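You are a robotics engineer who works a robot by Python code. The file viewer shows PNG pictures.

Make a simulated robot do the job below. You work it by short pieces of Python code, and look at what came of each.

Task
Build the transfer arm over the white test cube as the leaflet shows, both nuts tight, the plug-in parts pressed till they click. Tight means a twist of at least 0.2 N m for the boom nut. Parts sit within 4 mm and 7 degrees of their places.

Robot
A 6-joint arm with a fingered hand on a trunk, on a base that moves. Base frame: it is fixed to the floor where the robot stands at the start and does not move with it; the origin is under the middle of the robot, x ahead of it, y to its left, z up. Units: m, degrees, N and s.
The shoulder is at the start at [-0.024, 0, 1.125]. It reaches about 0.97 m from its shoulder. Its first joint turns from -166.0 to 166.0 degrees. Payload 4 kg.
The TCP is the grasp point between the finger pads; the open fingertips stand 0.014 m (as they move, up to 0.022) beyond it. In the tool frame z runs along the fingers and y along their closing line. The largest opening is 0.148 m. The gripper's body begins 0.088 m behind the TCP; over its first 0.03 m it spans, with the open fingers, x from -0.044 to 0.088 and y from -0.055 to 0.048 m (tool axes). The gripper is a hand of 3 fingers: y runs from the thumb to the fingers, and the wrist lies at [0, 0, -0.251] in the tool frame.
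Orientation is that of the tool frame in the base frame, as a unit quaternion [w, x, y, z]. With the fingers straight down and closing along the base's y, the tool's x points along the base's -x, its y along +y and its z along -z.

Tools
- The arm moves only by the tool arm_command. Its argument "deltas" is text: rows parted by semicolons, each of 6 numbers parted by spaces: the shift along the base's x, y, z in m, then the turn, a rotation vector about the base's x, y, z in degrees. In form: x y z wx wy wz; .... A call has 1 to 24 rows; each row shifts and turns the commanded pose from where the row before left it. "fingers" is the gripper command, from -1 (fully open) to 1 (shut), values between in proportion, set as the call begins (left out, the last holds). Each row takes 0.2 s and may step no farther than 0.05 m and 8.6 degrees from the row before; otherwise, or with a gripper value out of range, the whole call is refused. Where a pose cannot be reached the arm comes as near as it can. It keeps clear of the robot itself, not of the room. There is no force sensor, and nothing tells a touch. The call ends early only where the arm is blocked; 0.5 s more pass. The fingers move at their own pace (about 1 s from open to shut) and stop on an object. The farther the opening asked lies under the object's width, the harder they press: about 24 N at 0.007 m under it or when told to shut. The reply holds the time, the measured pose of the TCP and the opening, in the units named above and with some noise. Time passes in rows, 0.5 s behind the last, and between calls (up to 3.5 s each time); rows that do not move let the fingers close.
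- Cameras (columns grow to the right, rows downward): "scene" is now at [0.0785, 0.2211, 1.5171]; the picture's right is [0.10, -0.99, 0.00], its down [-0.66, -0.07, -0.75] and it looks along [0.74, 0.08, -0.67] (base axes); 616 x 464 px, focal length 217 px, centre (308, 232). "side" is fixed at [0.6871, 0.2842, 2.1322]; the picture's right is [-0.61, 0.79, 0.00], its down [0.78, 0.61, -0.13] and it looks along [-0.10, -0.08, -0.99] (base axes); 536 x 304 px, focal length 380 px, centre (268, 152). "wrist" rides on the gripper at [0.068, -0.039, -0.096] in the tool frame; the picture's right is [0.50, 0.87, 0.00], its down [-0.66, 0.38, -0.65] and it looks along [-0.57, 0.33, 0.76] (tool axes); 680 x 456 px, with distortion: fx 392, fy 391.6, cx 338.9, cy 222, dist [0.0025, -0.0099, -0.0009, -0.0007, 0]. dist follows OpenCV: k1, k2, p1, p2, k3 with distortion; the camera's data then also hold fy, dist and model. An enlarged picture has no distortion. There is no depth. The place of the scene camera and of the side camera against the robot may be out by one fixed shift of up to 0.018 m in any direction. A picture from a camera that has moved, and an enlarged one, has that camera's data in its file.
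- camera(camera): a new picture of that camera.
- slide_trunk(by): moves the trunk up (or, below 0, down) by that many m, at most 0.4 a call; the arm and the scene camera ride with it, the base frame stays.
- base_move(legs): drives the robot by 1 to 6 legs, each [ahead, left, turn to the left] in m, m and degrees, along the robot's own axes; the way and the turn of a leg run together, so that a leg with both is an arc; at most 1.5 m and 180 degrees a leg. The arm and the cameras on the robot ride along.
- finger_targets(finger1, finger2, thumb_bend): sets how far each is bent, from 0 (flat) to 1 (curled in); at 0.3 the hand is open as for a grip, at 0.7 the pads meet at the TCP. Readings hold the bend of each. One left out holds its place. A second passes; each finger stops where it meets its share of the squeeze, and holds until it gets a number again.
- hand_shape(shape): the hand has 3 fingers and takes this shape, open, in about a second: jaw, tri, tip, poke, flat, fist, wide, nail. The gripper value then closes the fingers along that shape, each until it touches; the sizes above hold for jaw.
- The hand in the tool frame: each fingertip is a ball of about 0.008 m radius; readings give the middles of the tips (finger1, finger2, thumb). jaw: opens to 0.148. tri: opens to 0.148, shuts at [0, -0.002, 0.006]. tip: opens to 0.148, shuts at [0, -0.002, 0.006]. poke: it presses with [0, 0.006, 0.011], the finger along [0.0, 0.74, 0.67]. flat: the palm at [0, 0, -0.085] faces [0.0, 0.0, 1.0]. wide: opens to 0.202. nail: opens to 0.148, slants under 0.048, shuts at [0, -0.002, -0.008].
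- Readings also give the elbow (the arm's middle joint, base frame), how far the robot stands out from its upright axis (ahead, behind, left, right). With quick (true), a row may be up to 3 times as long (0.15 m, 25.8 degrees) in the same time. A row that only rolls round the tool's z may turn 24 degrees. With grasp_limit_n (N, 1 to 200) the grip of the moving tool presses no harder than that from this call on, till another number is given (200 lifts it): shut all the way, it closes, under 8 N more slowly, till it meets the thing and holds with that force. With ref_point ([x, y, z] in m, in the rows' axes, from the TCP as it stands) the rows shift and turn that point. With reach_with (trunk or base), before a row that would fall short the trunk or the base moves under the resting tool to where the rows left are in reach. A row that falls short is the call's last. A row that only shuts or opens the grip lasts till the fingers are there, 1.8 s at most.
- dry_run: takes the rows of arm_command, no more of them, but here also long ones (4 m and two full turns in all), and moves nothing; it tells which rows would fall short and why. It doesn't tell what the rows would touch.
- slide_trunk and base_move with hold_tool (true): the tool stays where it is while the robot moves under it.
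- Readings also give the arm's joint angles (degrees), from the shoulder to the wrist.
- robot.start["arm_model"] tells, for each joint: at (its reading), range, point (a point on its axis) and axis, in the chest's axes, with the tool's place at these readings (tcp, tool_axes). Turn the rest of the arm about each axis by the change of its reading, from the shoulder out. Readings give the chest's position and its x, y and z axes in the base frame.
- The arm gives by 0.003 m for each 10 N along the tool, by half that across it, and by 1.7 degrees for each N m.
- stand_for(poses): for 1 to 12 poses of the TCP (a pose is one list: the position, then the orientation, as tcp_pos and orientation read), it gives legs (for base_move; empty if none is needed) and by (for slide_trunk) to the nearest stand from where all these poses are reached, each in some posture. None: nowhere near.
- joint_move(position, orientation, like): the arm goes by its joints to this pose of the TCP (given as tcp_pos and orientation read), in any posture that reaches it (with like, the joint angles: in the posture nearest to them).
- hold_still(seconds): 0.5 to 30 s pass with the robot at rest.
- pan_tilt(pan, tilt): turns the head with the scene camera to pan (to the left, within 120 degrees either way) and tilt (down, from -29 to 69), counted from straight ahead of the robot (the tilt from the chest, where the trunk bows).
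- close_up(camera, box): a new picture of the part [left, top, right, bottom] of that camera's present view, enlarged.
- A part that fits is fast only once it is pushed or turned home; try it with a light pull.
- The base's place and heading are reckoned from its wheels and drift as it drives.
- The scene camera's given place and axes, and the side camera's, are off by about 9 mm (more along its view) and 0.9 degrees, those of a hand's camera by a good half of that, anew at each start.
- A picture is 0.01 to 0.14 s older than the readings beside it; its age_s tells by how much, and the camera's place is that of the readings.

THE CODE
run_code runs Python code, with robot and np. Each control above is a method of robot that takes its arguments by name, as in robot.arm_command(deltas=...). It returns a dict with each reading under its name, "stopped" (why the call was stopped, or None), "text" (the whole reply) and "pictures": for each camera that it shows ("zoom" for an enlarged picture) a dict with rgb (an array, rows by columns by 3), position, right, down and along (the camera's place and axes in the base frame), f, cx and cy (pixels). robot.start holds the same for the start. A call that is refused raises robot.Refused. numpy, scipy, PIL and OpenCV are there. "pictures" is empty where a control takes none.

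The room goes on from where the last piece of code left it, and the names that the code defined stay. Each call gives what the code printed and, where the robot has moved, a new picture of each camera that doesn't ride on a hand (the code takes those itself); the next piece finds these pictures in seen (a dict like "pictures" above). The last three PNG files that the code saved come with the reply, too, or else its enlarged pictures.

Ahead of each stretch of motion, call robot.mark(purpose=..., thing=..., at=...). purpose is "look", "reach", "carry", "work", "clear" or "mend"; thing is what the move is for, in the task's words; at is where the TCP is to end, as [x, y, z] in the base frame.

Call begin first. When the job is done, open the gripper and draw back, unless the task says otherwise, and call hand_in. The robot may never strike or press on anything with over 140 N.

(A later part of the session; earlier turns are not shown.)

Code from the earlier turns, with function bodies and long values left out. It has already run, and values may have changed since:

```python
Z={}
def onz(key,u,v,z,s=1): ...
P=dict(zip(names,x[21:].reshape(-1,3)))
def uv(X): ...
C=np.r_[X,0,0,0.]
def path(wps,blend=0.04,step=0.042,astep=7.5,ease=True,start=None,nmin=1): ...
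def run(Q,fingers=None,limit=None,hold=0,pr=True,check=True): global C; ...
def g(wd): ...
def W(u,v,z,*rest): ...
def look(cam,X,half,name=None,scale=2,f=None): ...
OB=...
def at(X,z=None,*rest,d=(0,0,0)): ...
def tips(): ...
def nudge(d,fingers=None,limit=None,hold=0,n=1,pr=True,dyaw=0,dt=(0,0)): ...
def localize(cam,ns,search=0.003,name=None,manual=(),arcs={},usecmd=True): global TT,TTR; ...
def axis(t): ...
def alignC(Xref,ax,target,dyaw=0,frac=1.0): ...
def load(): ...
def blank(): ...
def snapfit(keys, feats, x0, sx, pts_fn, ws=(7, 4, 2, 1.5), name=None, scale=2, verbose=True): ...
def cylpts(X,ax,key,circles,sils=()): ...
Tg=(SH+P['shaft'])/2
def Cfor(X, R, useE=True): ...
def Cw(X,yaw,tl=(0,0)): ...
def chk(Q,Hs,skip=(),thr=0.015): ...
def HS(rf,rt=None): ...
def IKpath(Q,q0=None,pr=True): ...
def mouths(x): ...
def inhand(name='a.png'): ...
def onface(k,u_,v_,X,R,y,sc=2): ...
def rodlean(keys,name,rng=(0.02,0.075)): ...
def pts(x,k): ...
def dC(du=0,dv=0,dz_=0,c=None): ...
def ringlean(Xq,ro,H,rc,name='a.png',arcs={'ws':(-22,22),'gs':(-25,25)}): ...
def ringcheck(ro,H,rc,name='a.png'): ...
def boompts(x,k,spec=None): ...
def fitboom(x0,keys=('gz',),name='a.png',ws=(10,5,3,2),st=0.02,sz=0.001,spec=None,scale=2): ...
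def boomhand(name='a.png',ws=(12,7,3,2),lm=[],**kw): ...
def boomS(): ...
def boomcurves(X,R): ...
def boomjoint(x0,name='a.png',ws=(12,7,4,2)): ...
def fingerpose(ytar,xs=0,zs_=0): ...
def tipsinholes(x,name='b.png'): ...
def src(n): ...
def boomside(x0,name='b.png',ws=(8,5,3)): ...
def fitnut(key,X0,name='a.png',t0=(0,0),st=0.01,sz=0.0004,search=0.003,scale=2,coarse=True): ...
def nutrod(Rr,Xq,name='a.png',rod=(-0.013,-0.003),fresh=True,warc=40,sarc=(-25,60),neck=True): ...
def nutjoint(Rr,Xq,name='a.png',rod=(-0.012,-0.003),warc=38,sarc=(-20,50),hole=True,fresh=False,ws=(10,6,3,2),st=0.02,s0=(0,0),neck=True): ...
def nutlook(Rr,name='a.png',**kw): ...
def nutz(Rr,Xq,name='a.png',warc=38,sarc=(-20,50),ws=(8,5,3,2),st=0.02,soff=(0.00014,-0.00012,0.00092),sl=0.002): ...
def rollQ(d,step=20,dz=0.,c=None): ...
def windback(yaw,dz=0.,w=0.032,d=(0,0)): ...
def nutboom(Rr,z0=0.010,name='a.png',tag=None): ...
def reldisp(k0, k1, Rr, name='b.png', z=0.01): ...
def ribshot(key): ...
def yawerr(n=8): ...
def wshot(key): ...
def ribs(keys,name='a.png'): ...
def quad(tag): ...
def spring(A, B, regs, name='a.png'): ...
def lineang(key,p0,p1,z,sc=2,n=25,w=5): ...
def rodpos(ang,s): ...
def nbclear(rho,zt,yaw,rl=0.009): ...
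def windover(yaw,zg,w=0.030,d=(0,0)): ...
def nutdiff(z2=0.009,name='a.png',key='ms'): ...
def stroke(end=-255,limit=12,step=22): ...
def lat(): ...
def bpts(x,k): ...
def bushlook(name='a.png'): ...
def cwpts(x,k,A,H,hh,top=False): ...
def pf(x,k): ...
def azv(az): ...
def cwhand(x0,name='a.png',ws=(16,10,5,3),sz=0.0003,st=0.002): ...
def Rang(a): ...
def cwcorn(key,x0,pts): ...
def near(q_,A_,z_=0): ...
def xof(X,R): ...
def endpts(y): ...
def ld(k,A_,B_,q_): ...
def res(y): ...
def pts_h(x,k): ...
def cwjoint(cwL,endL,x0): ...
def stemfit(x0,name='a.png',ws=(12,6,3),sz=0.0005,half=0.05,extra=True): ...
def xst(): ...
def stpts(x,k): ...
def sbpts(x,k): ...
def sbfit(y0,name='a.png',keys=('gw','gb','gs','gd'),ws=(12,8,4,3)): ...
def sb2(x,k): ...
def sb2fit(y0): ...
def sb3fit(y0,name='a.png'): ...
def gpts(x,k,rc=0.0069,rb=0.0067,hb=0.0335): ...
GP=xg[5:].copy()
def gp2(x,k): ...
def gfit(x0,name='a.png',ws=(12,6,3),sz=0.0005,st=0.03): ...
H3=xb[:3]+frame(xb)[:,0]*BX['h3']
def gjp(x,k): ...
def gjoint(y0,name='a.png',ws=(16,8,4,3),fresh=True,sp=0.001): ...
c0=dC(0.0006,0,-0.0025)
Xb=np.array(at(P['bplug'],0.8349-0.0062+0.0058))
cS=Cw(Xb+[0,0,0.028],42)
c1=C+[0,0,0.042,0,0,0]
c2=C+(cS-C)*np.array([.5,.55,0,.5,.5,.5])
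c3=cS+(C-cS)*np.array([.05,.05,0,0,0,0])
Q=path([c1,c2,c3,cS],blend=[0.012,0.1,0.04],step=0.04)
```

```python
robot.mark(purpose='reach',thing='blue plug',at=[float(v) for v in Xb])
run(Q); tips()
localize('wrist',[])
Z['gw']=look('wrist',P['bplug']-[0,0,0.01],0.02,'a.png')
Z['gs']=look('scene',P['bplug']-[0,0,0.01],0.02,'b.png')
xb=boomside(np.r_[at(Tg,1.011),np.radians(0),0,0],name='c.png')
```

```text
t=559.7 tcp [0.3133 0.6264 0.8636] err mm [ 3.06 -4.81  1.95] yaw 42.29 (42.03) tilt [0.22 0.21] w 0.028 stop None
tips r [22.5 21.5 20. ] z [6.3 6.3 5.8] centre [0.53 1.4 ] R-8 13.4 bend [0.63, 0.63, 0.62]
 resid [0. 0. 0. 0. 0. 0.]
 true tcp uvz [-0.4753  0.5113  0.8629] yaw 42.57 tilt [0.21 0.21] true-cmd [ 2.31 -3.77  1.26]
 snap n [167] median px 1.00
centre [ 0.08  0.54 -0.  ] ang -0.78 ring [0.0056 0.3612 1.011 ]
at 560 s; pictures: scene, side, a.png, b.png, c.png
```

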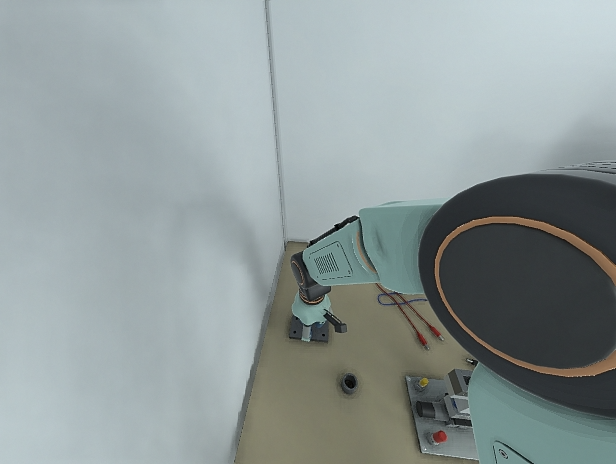

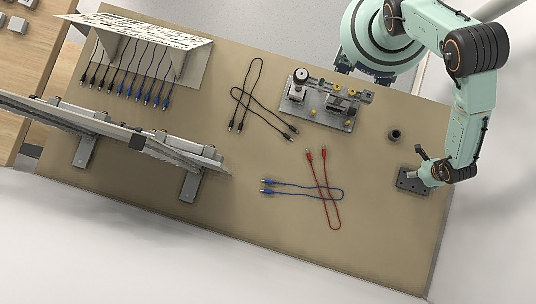

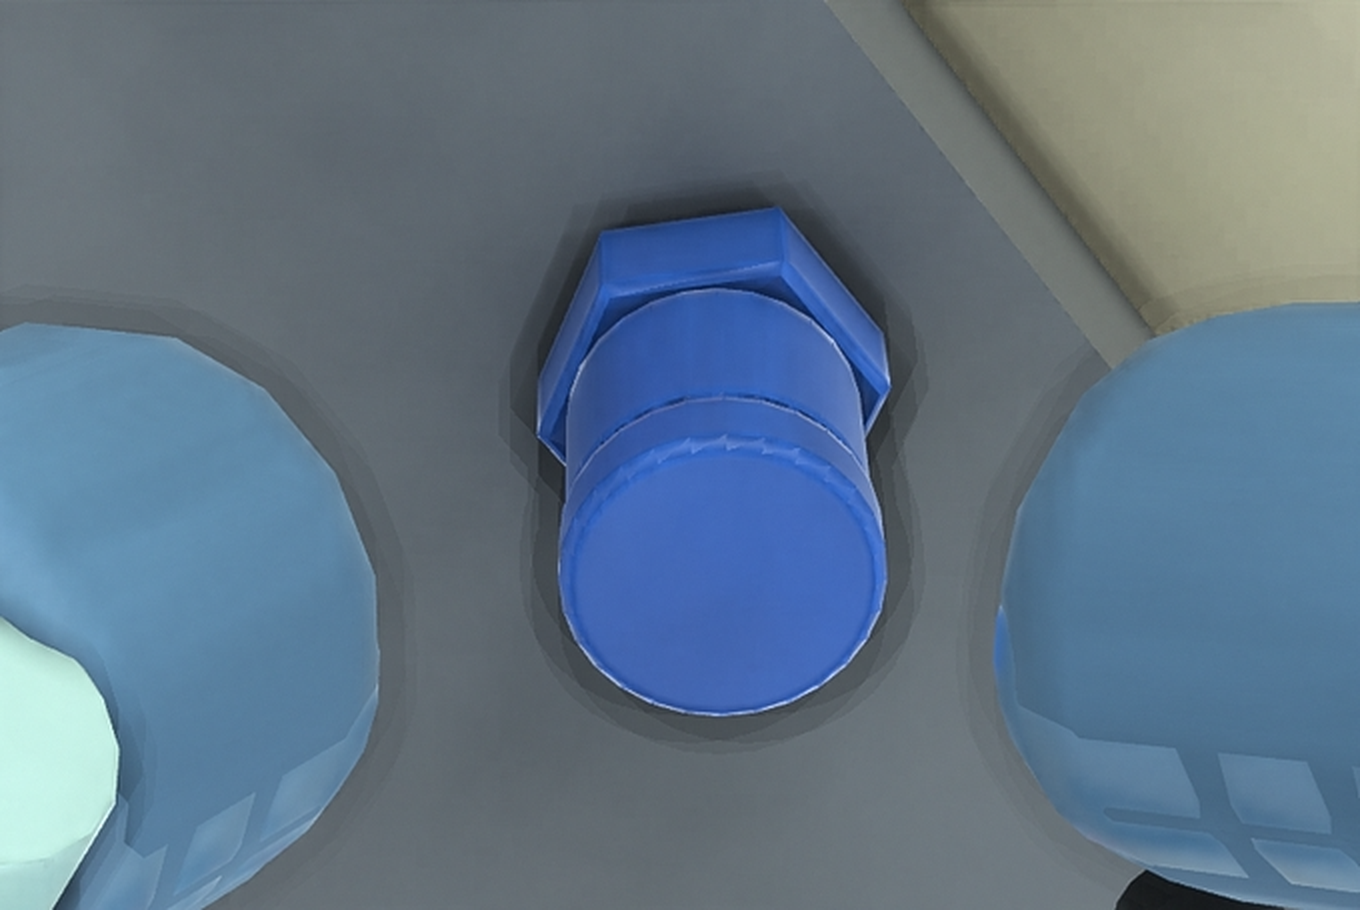

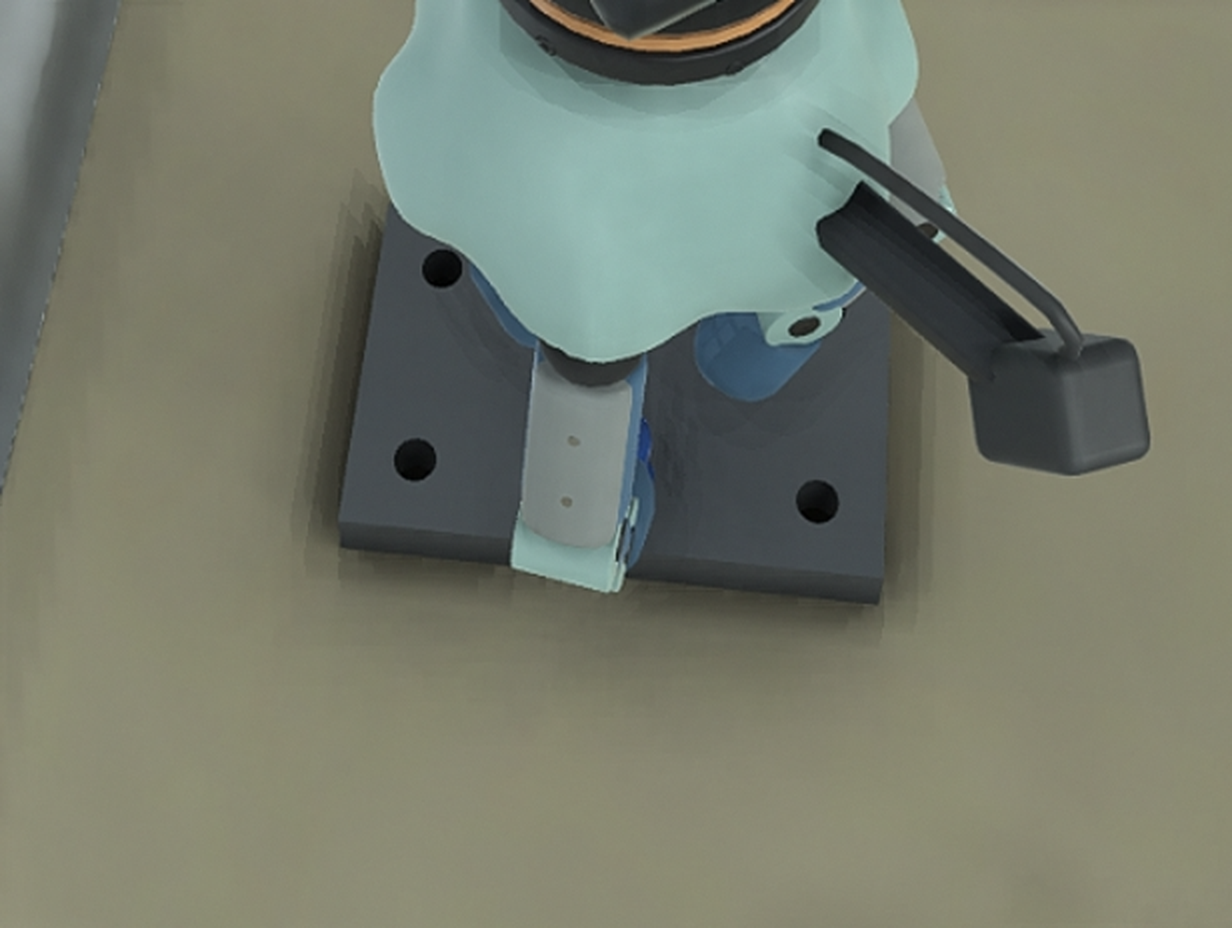

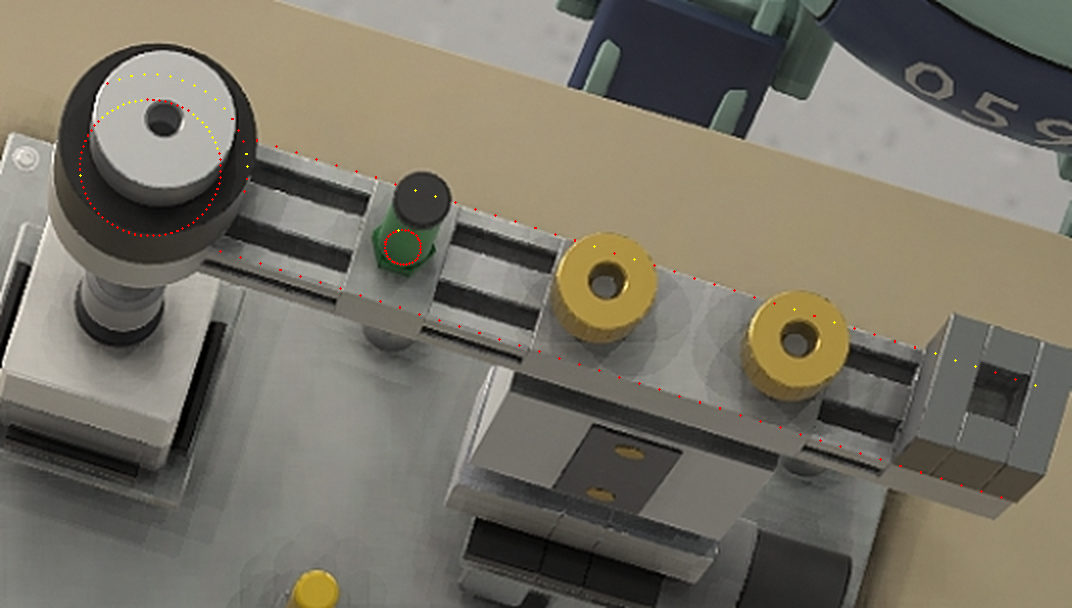

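```python
GPg=GP.copy(); Z['gw']['_m']=np.zeros(Z['gw']['rgb'].shape[:2],np.uint8)
t0=onz('gw',723/2,577/2,0.8349)
xq,sd=snapfit(['gw'],None,np.r_[t0,0,0,0.00672,0.0066,0.0135],[.002,.002,.0002,.002,.002,.001,.001,.003],lambda x,k:cylpts(x[:3],axis(x[3:5]),k,[(-0.0004,x[5],90,270),(-0.0035,x[5],-60,60),(-x[7],x[6],-60,60)]),ws=(10,6,3),name='a.png')
print(uv(xq[:3]),np.degrees(xq[3:5]),xq[5:]*1e3); GP=xq[5:].copy(); GL=0.0204
Xb=np.array(at(xq[:3],0.8349-0.0062+0.0058))
cG=Cfor(Xb,TTR); cG[4:]=C[4:]-[0.15,0.15]
run(path([C+(cG-C)*[1,1,.4,1,1,1],cG],blend=0.004,step=0.014)); tips()
localize('wrist',[])
def gfit(x0,name='a.png',ws=(12,6,3),sz=0.0005,st=0.03):
    Z['gw']=look('wrist',x0[:3]-axis(x0[3:5])*0.014,0.018); Z['gw']['_m']=np.zeros(Z['gw']['rgb'].shape[:2],np.uint8)
    x,sd=snapfit(['gw'],None,x0,[.003,.003,sz,st,st],gp2,ws=ws,name=name)
    print('top',uv(x[:3]),'lean',np.round(np.degrees(x[3:5]),2),'sd',np.round(sd[:3]*1e3,2),np.round(np.degrees(sd[3:]),2),'in tool',np.round(TTR.T@(x[:3]-TT)*1e3,2)); return x
xq1=gfit(xq[:5],'b.png',ws=(24,12,6,3),st=0.003); print(uv(xq1[:3]-TT)*1e3)
```

```text
snap n [59] median px 0.14
[-0.4777  0.5097  0.8349] [-0.0097 -0.0118] [ 6.8863  6.5859 13.441 ]
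t=560.9 tcp [0.31   0.6305 0.8336] err mm [ 2.09 -2.48  0.37] yaw 42.20 (42.03) tilt [-0.15 -0.02] w 0.028 stop None
tips r [22.5 21.5 20. ] z [6.3 6.3 5.8] centre [0.53 1.4 ] R-8 13.4 bend [0.63, 0.63, 0.62]
 resid [0. 0. 0. 0. 0. 0.]
 true tcp uvz [-0.4783  0.5099  0.8334] yaw 42.49 tilt [-0.15 -0.02] true-cmd [ 2.25 -3.23  0.15]
 snap n [45] median px 0.23
top [-0.4774  0.511   0.8349] lean [-0.03 -0.01] sd [0.06 0.16 0.21] [0.16 0.16] in tool [-0.73 -1.2  -1.48]
[0.837  1.1207 1.4767]
at 561 s; pictures: scene, side, a.png, b.png
```

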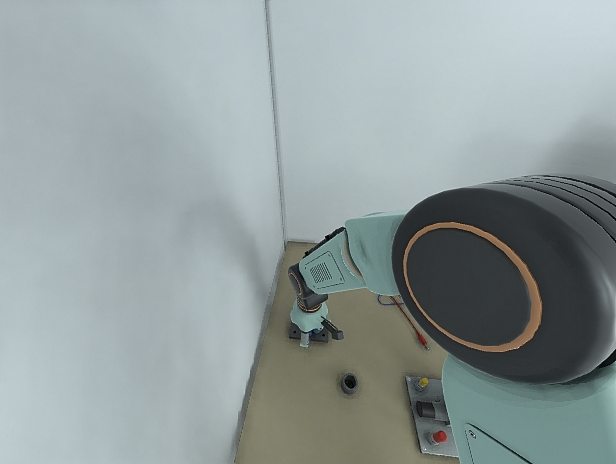

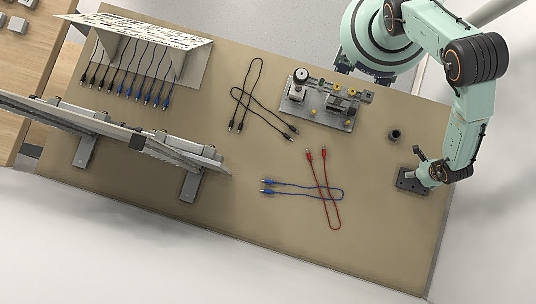

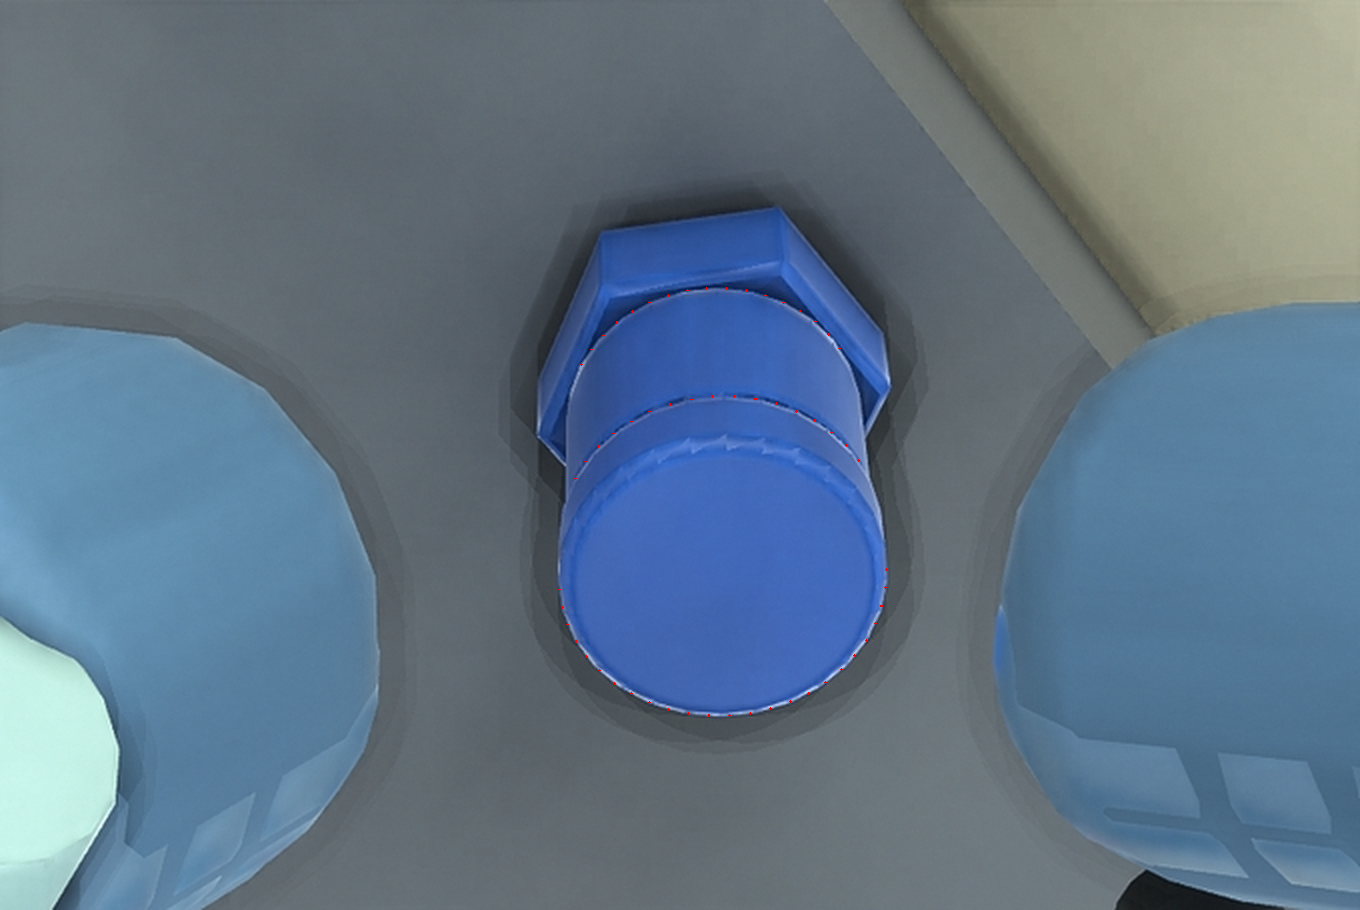

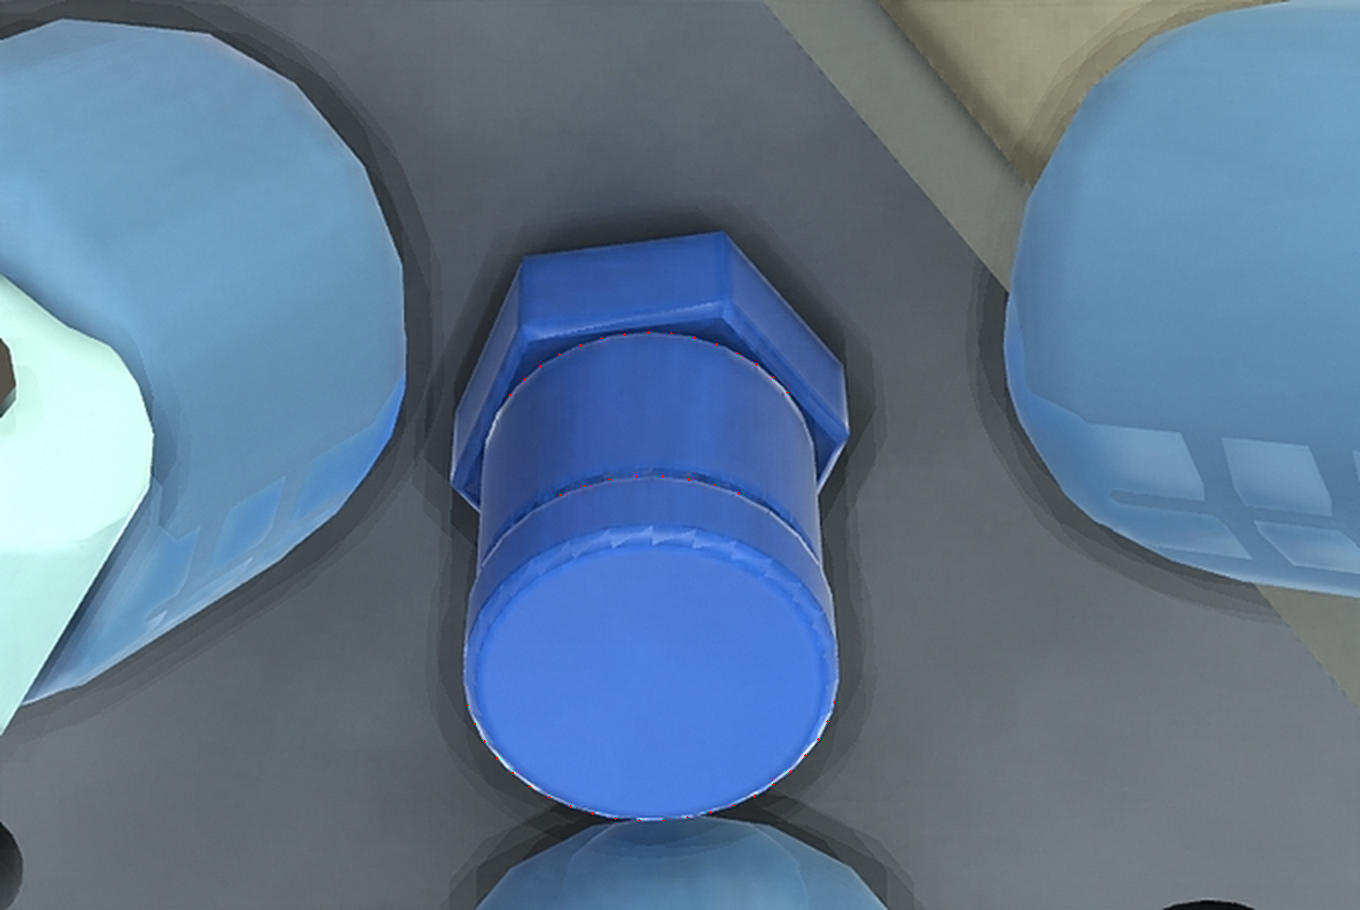

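```python
nudge(TTR@np.array([-0.0008,-0.001,-0.0005]),fingers=1,limit=200,hold=3); tips()
localize('wrist',[])
def gp2(x,k): return cylpts(x[:3],axis(x[3:5]),k,[(-0.0004,GP[0],100,260),(-0.0035,GP[0],-20,20),(-GP[2],GP[1],-22,22)])
xq2=gfit(np.r_[TT+TTR@np.array([0.0005,0.0,-0.0012]),0,0],'b.png',ws=(20,12,6,3),sz=0.001,st=0.02)
XBt=TTR.T@(xq2[:3]-TT); AXt=TTR.T@axis(xq2[3:5])
ST=np.array(W(0.0056,0.3612,1.0490))
robot.mark(purpose='carry',thing='blue plug',at=[float(v) for v in ST+[0,0,0.019]])
run(np.array([C+[0,0,d_,0,0,0] for d_ in (0,0.005,0.012,0.02,0.028)])); tips()
localize('wrist',[])
xq3=gfit(xst(),'a.png',ws=(20,12,6,3),sz=0.001,st=0.03)
```

```text
t=562.2 tcp [0.3117 0.6295 0.8344] err mm [ 2.58 -3.24  0.66] yaw 42.23 (42.03) tilt [-0.13  0.04] w 0.0089 stop None
tips r [10.2 11.5 12.3] z [6.6 4.4 6.4] centre [-0.79 -1.03] R-8 3.41 bend [0.69, 0.68, 0.67]
 resid [0. 0. 0. 0. 0. 0.]
 true tcp uvz [-0.478   0.5108  0.8341] yaw 42.52 tilt [-0.13  0.04] true-cmd [ 1.99 -2.93  0.4 ]
 snap n [33] median px 0.31
top [-0.4782  0.5114  0.8359] lean [-0.1   0.68] sd [0.1  0.22 0.29] [0.74 1.  ] in tool [-0.58 -0.07 -1.71]
t=563.4 tcp [0.312  0.6298 0.8634] err mm [ 2.83 -2.92  1.66] yaw 42.16 (42.03) tilt [-0.17 -0.06] w 0.0095 stop None
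tips r [ 9.7 11.5 11.5] z [4.2 4.4 5.1] centre [-1.09 -0.6 ] R-8 2.91 bend [0.69, 0.68, 0.67]
 resid [ 0. -0. -0.  0.  0.  0.]
 true tcp uvz [-0.4775  0.5113  0.8626] yaw 42.45 tilt [-0.17 -0.06] true-cmd [ 2.61 -3.24  0.86]
 snap n [33] median px 0.22
top [-0.478   0.5118  0.8648] lean [-0.43  0.4 ] sd [0.11 0.24 0.3 ] [0.94 1.  ] in tool [-0.66  0.25 -2.19]
at 563 s; pictures: scene, side, b.png, a.png
```

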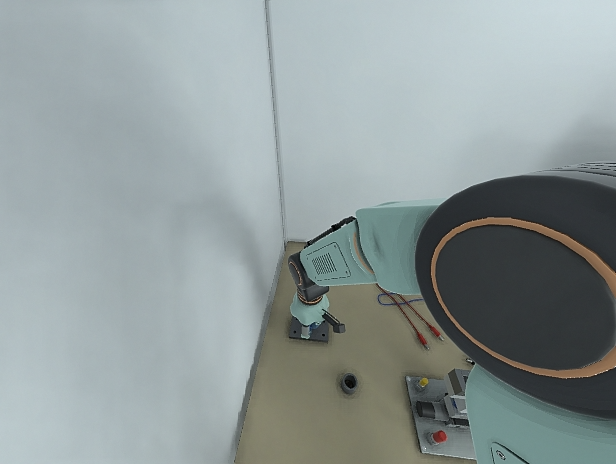

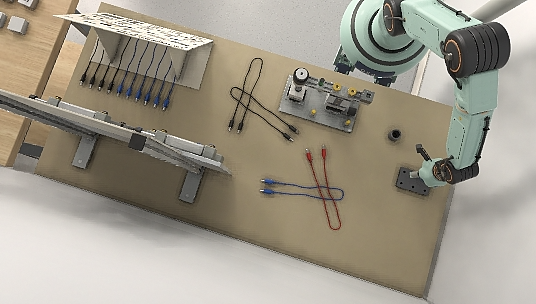

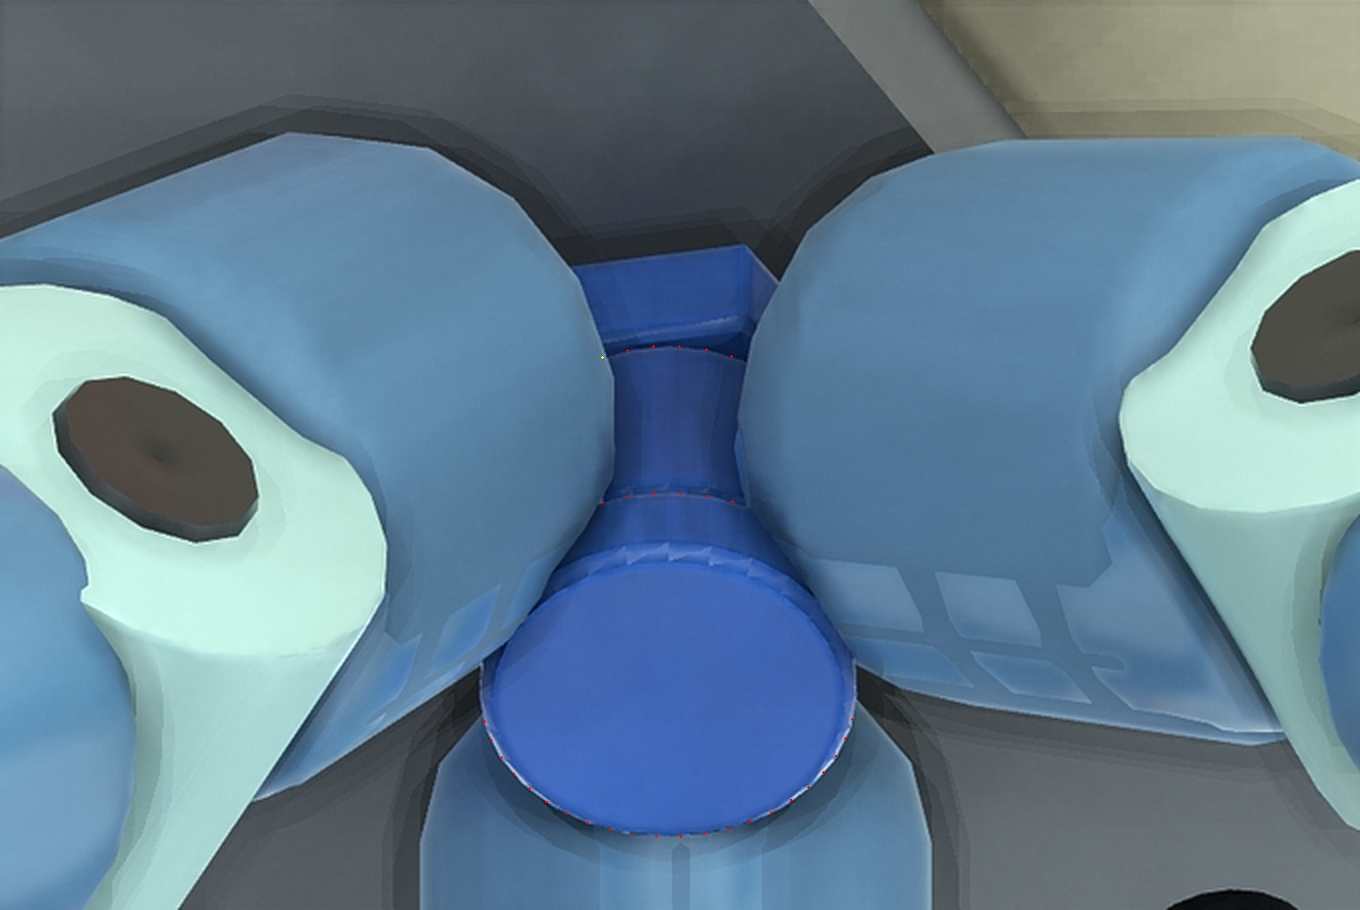

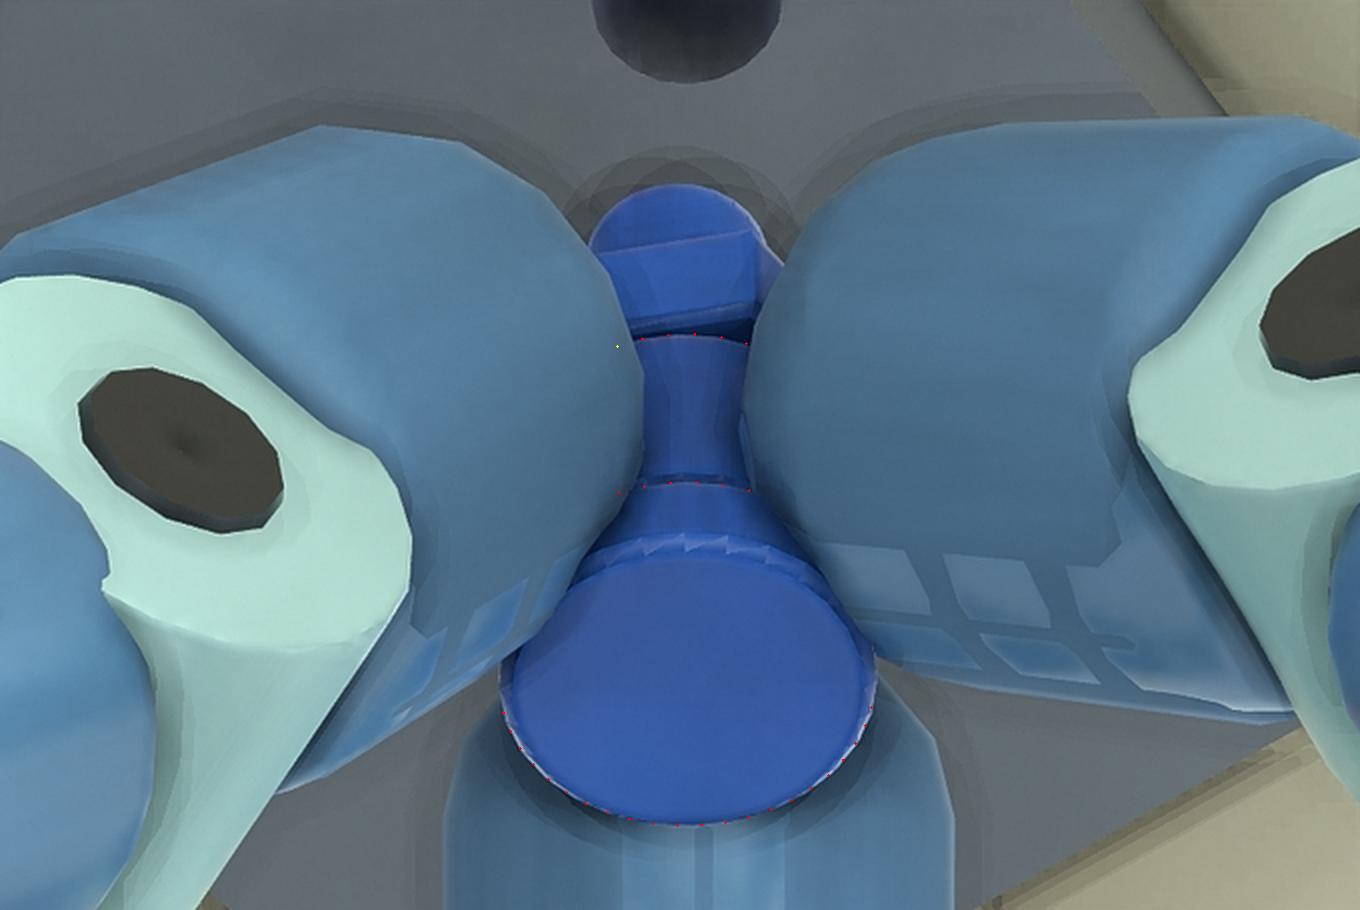

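```python
def gp2(x,k): return cylpts(x[:3],axis(x[3:5]),k,[(-0.0004,GP[0],100,260),(-0.0035,GP[0],-18,18),(-GP[2],GP[1],-18,18),(-(GL+0.0086),0.00383,-65,65)])
xq3=gfit(xq3,'a.png',ws=(12,6,3),sz=0.001,st=0.03)
XBt=TTR.T@(xq3[:3]-TT); AXt=TTR.T@axis(xq3[3:5])
cF=alignC(xq3[:3]-axis(xq3[3:5])*0.02,axis(xq3[3:5]),ST+[0,0,GL+0.0098+0.011-0.02],dyaw=-5,frac=0.6)
c1=C+(cF-C)*np.array([.08,.08,.55,.1,.3,.3]); c2=C+(cF-C)*np.array([.75,.52,1.13,.6,1,1]); c3=C+(cF-C)*np.array([1.03,.96,1.11,1,1,1])
Q=path([c1,c2,c3,cF],blend=[0.06,0.1,0.03],step=0.04)
Hs=np.vstack([HS(0.013),[np.r_[XBt-AXt*s__,0.007] for s__ in np.linspace(0.01,0.024,3)]])
o_=chk(Q,Hs,skip=('bplug',),thr=0.035); IKpath(Q); print(np.round(cF,3))
assert min(o_.values())>8
run(Q); tips()
localize('wrist',[])
xq4=gfit(xst(),'a.png',sz=0.001)
Z['gb']=look('wrist',ST+[0,0,0.004],0.025,'b.png')
Z['gs']=look('scene',ST+[0,0,0.0],0.03,'c.png')
```

```text
snap n [51] median px 0.23
top [-0.478   0.5118  0.8648] lean [-0.56  0.02] sd [0.08 0.23 0.28] [0.19 0.18] in tool [-0.61  0.26 -2.23]
18 rows; near {'stem': 10.2, 'bushB': 24.2, 'table': 31.3}
 min [ -31.  -16.  109.   -8.   38. -159.] max [ 49.  25. 117.   8.  70. -75.   0.] end [  49.   -8.  116.    8.   66. -159.]
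[ 0.338  0.127  1.087 37.03   0.218 -0.061]
t=567.5 tcp [0.3415 0.1241 1.0882] err mm [ 3.96 -3.07  1.08] yaw 37.01 (37.03) tilt [0.34 0.27] w 0.0096 stop None
tips r [ 9.7 11.7 11.5] z [4.2 4.9 5.1] centre [-1.15 -0.57] R-8 2.95 bend [0.69, 0.69, 0.67]
 resid [0. 0. 0. 0. 0. 0.]
 true tcp uvz [0.0062 0.3602 1.0875] yaw 37.29 tilt [0.34 0.27] true-cmd [ 2.26 -3.63  0.36]
 snap n [51] median px 0.26
top [0.0063 0.3612 1.0898] lean [ 0.79 -0.38] sd [0.09 0.21 0.27] [0.17 0.19] in tool [-0.89 -0.4  -2.38]
at 567 s; pictures: scene, side, a.png, b.png, c.png
```

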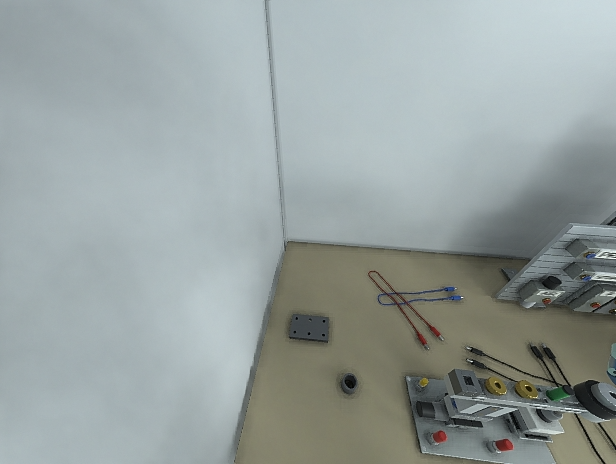

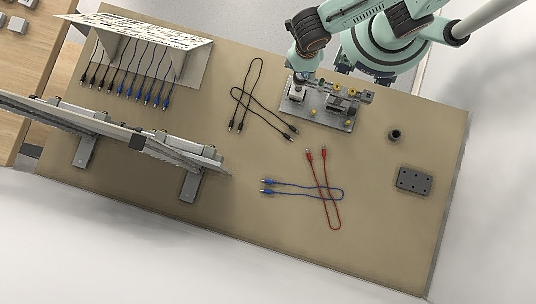

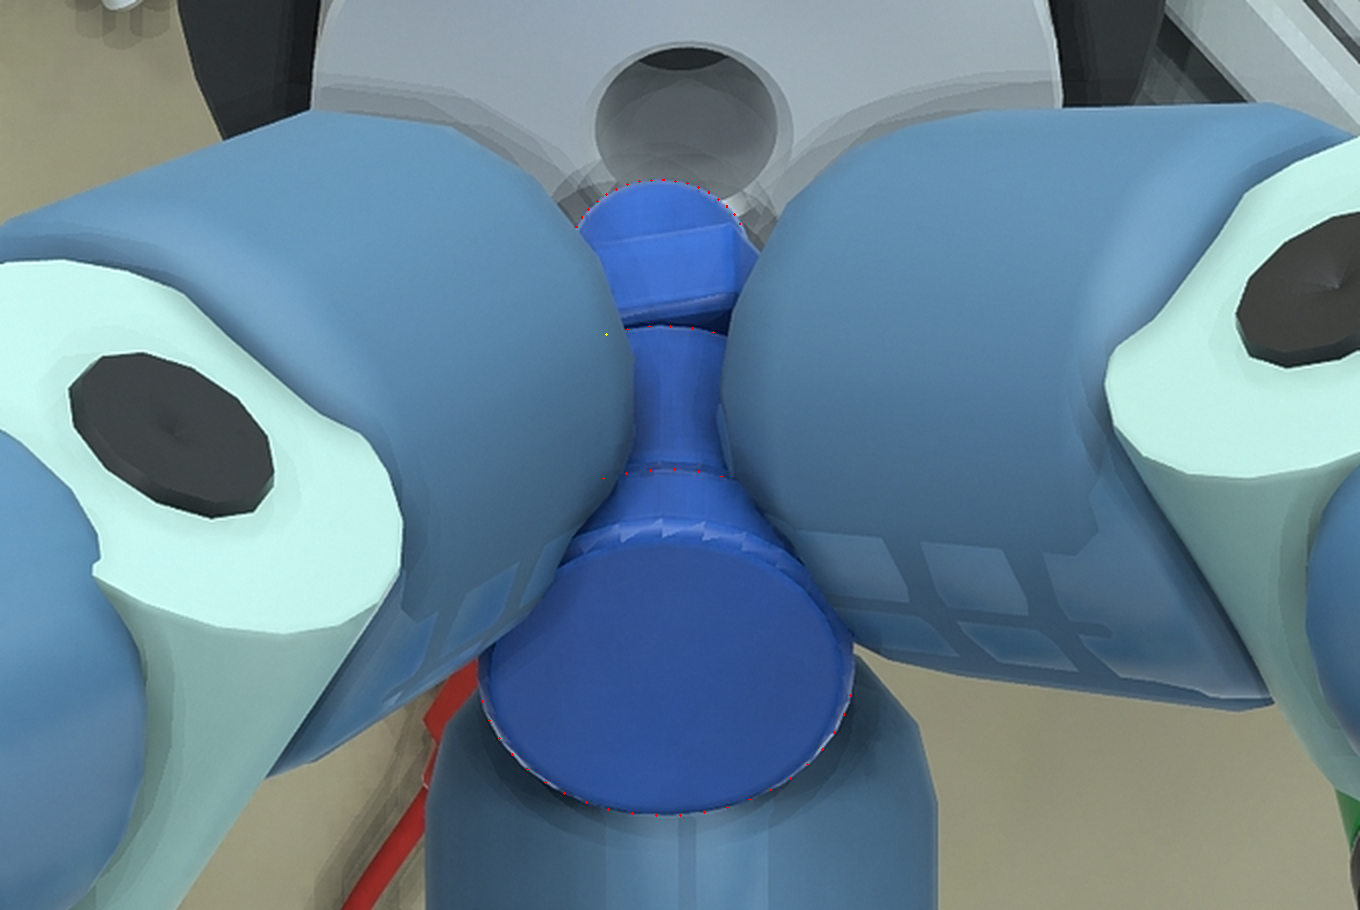

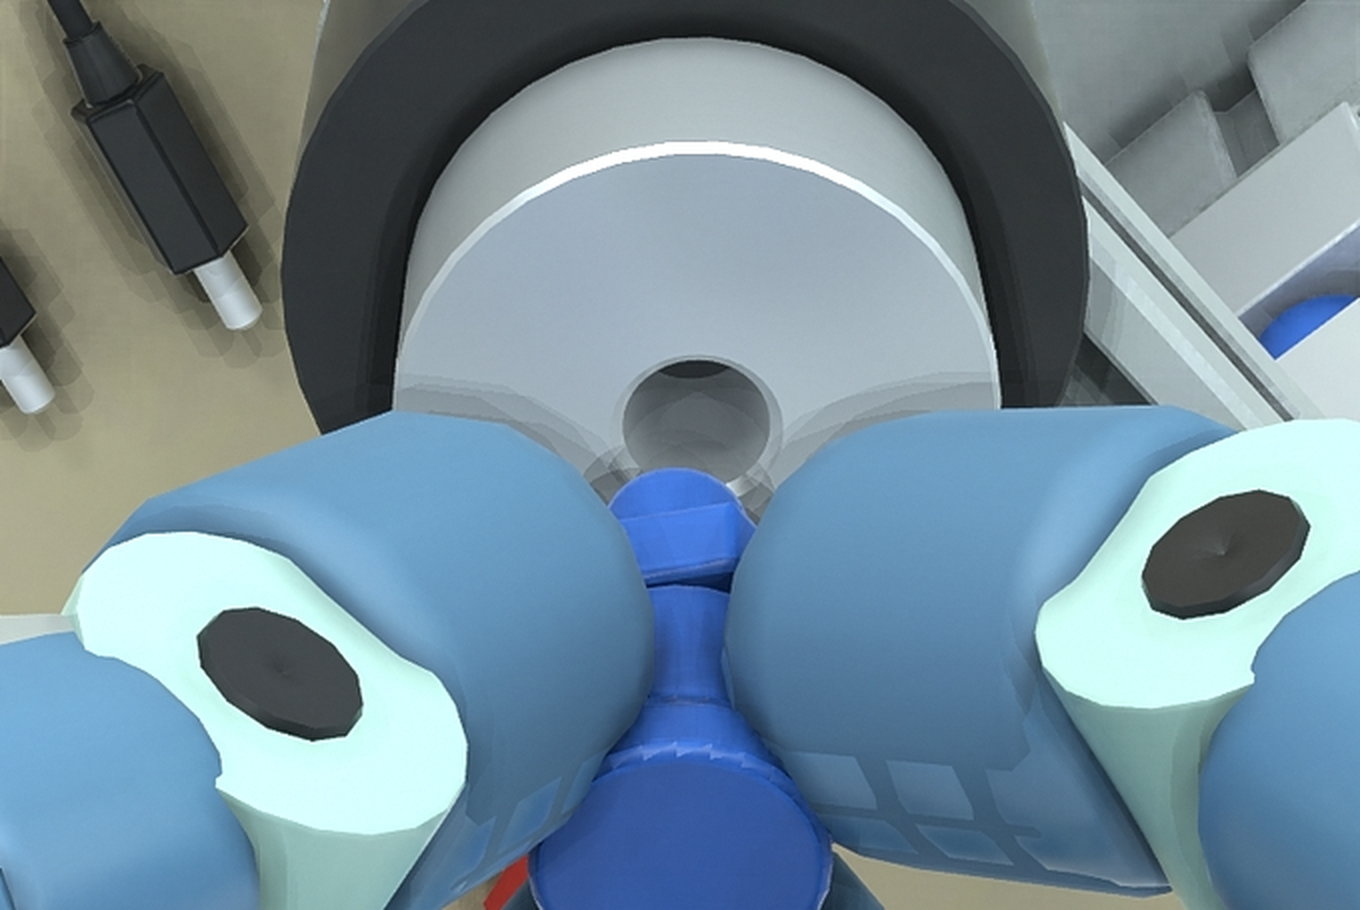

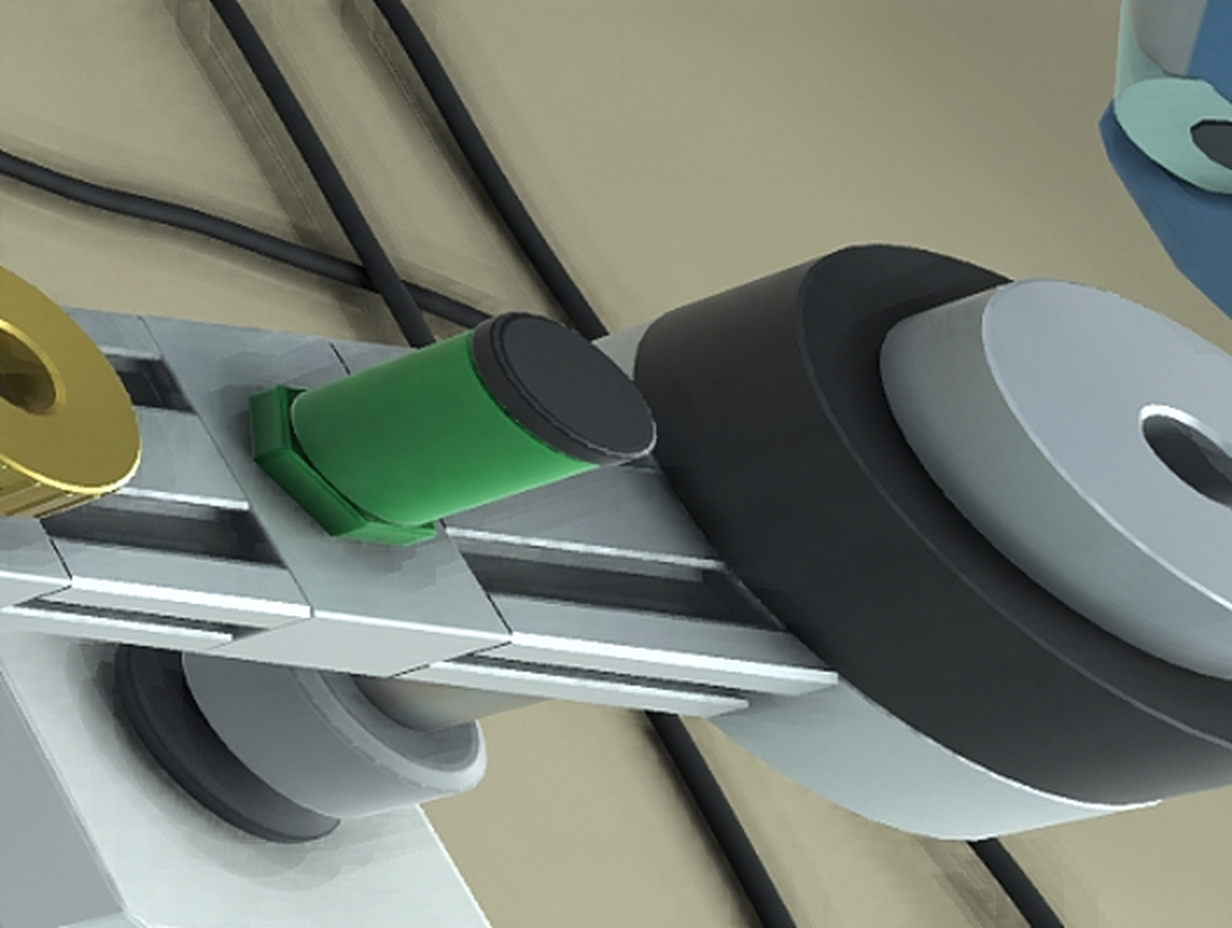

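```python
def headfit(X0,name='b.png'):
    Z['gb']=look('wrist',X0+[0,0,0.004],0.025); Z['gb']['_m']=np.zeros(Z['gb']['rgb'].shape[:2],np.uint8); up=np.array([0,0,1.])
    x,sd=snapfit(['gb'],None,X0,[.003,.003,.002],lambda x,k: cylpts(x,up,k,[(-0.0005,0.0042,-70,70),(-0.0137,0.0169,-62,62),(-0.0006,0.0169,72,82),(-0.0006,0.0169,-82,-72)],[(-0.002,-0.009,0.0169)]),ws=(14,8,4,3),name=name)
    print('head top',uv(x),np.round(sd*1e3,2)); return x
hs_=headfit(onz('gb',697/2,424/2,1.0485))
tipb=xq4[:3]-axis(xq4[3:5])*(GL+0.0098); print('tip-hole',uv(tipb-hs_)*1e3)
```

```text
snap n [69] median px 0.26
head top [0.0049 0.3605 1.0507] [0.06 0.13 0.3 ]
tip-hole [0.9992 0.9492 8.9351]
at 567 s; pictures: b.png
```

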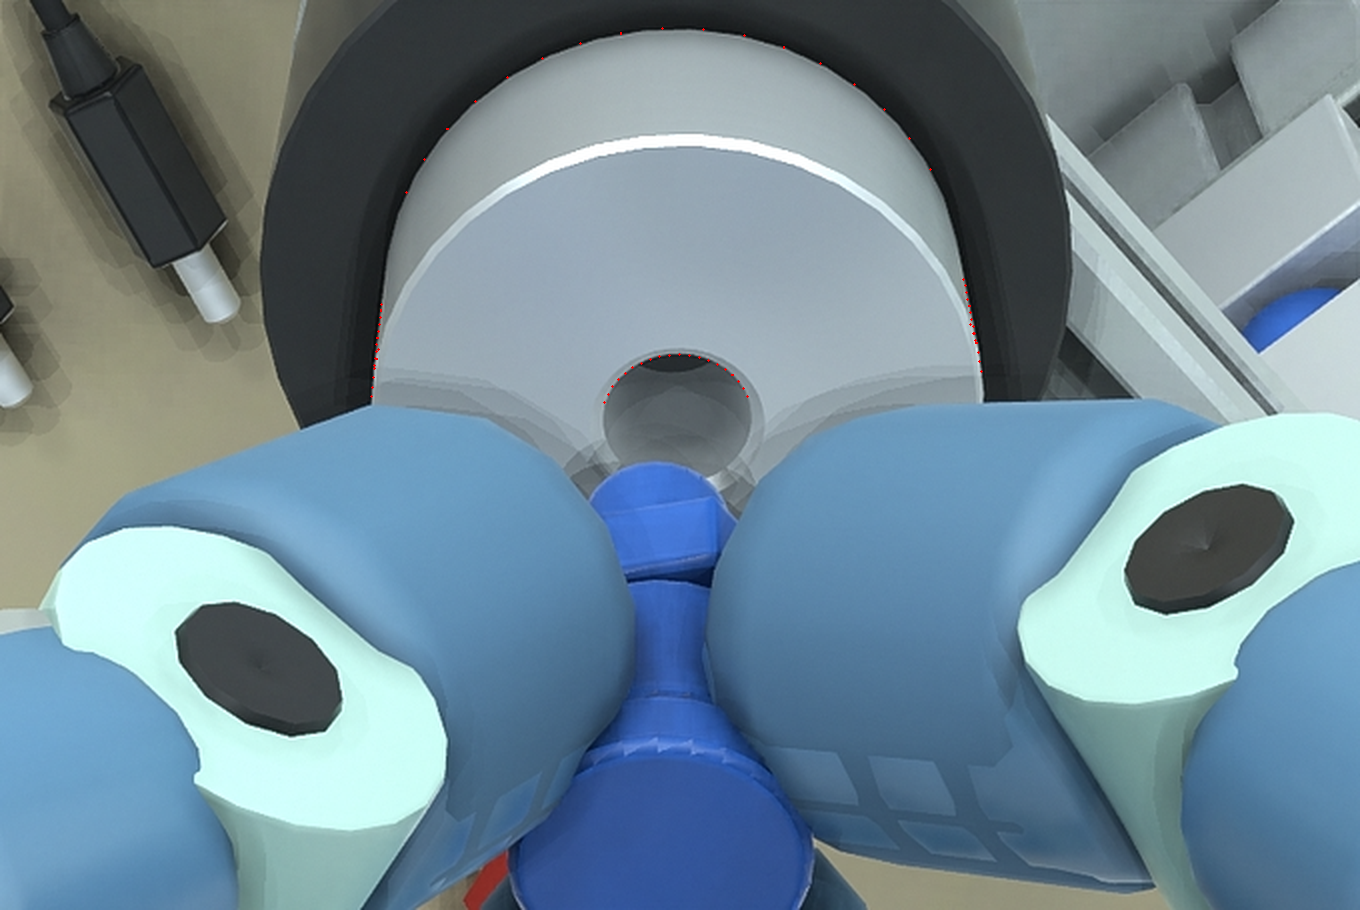

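```python
XBt=TTR.T@(xq4[:3]-TT); AXt=TTR.T@axis(xq4[3:5])
c1=dC(-0.001,-0.0009,-0.0062)
run(np.array([C,C+(c1-C)*[.8,.8,.5,0,0,0],c1]))
localize('wrist',[])
xq5=gfit(xst(),'a.png',sz=0.001)
hs2=headfit(hs_)
tipb=xq5[:3]-axis(xq5[3:5])*(GL+0.0098); print('tip-hole',uv(tipb-hs2)*1e3)
Z['gs']=look('scene',ST+[0,0,0.0],0.03,'c.png')
```

```text
t=568.2 tcp [0.3391 0.124  1.0817] err mm [ 2.78 -3.76  0.83] yaw 37.08 (37.03) tilt [0.22 0.25] w 0.0096 stop None
 resid [-0.  0. -0.  0.  0.  0.]
 true tcp uvz [0.0048 0.3592 1.0811] yaw 37.37 tilt [0.22 0.25] true-cmd [ 2.04 -3.32  0.17]
 snap n [51] median px 0.21
top [0.0051 0.3601 1.0835] lean [ 0.77 -0.4 ] sd [0.09 0.22 0.28] [0.18 0.17] in tool [-0.81 -0.48 -2.39]
 snap n [61] median px 0.43
head top [0.0051 0.361  1.0505] [0.07 0.15 0.34]
tip-hole [-0.4654 -0.6299  2.7837]
at 568 s; pictures: scene, side, a.png, b.png, c.png
```

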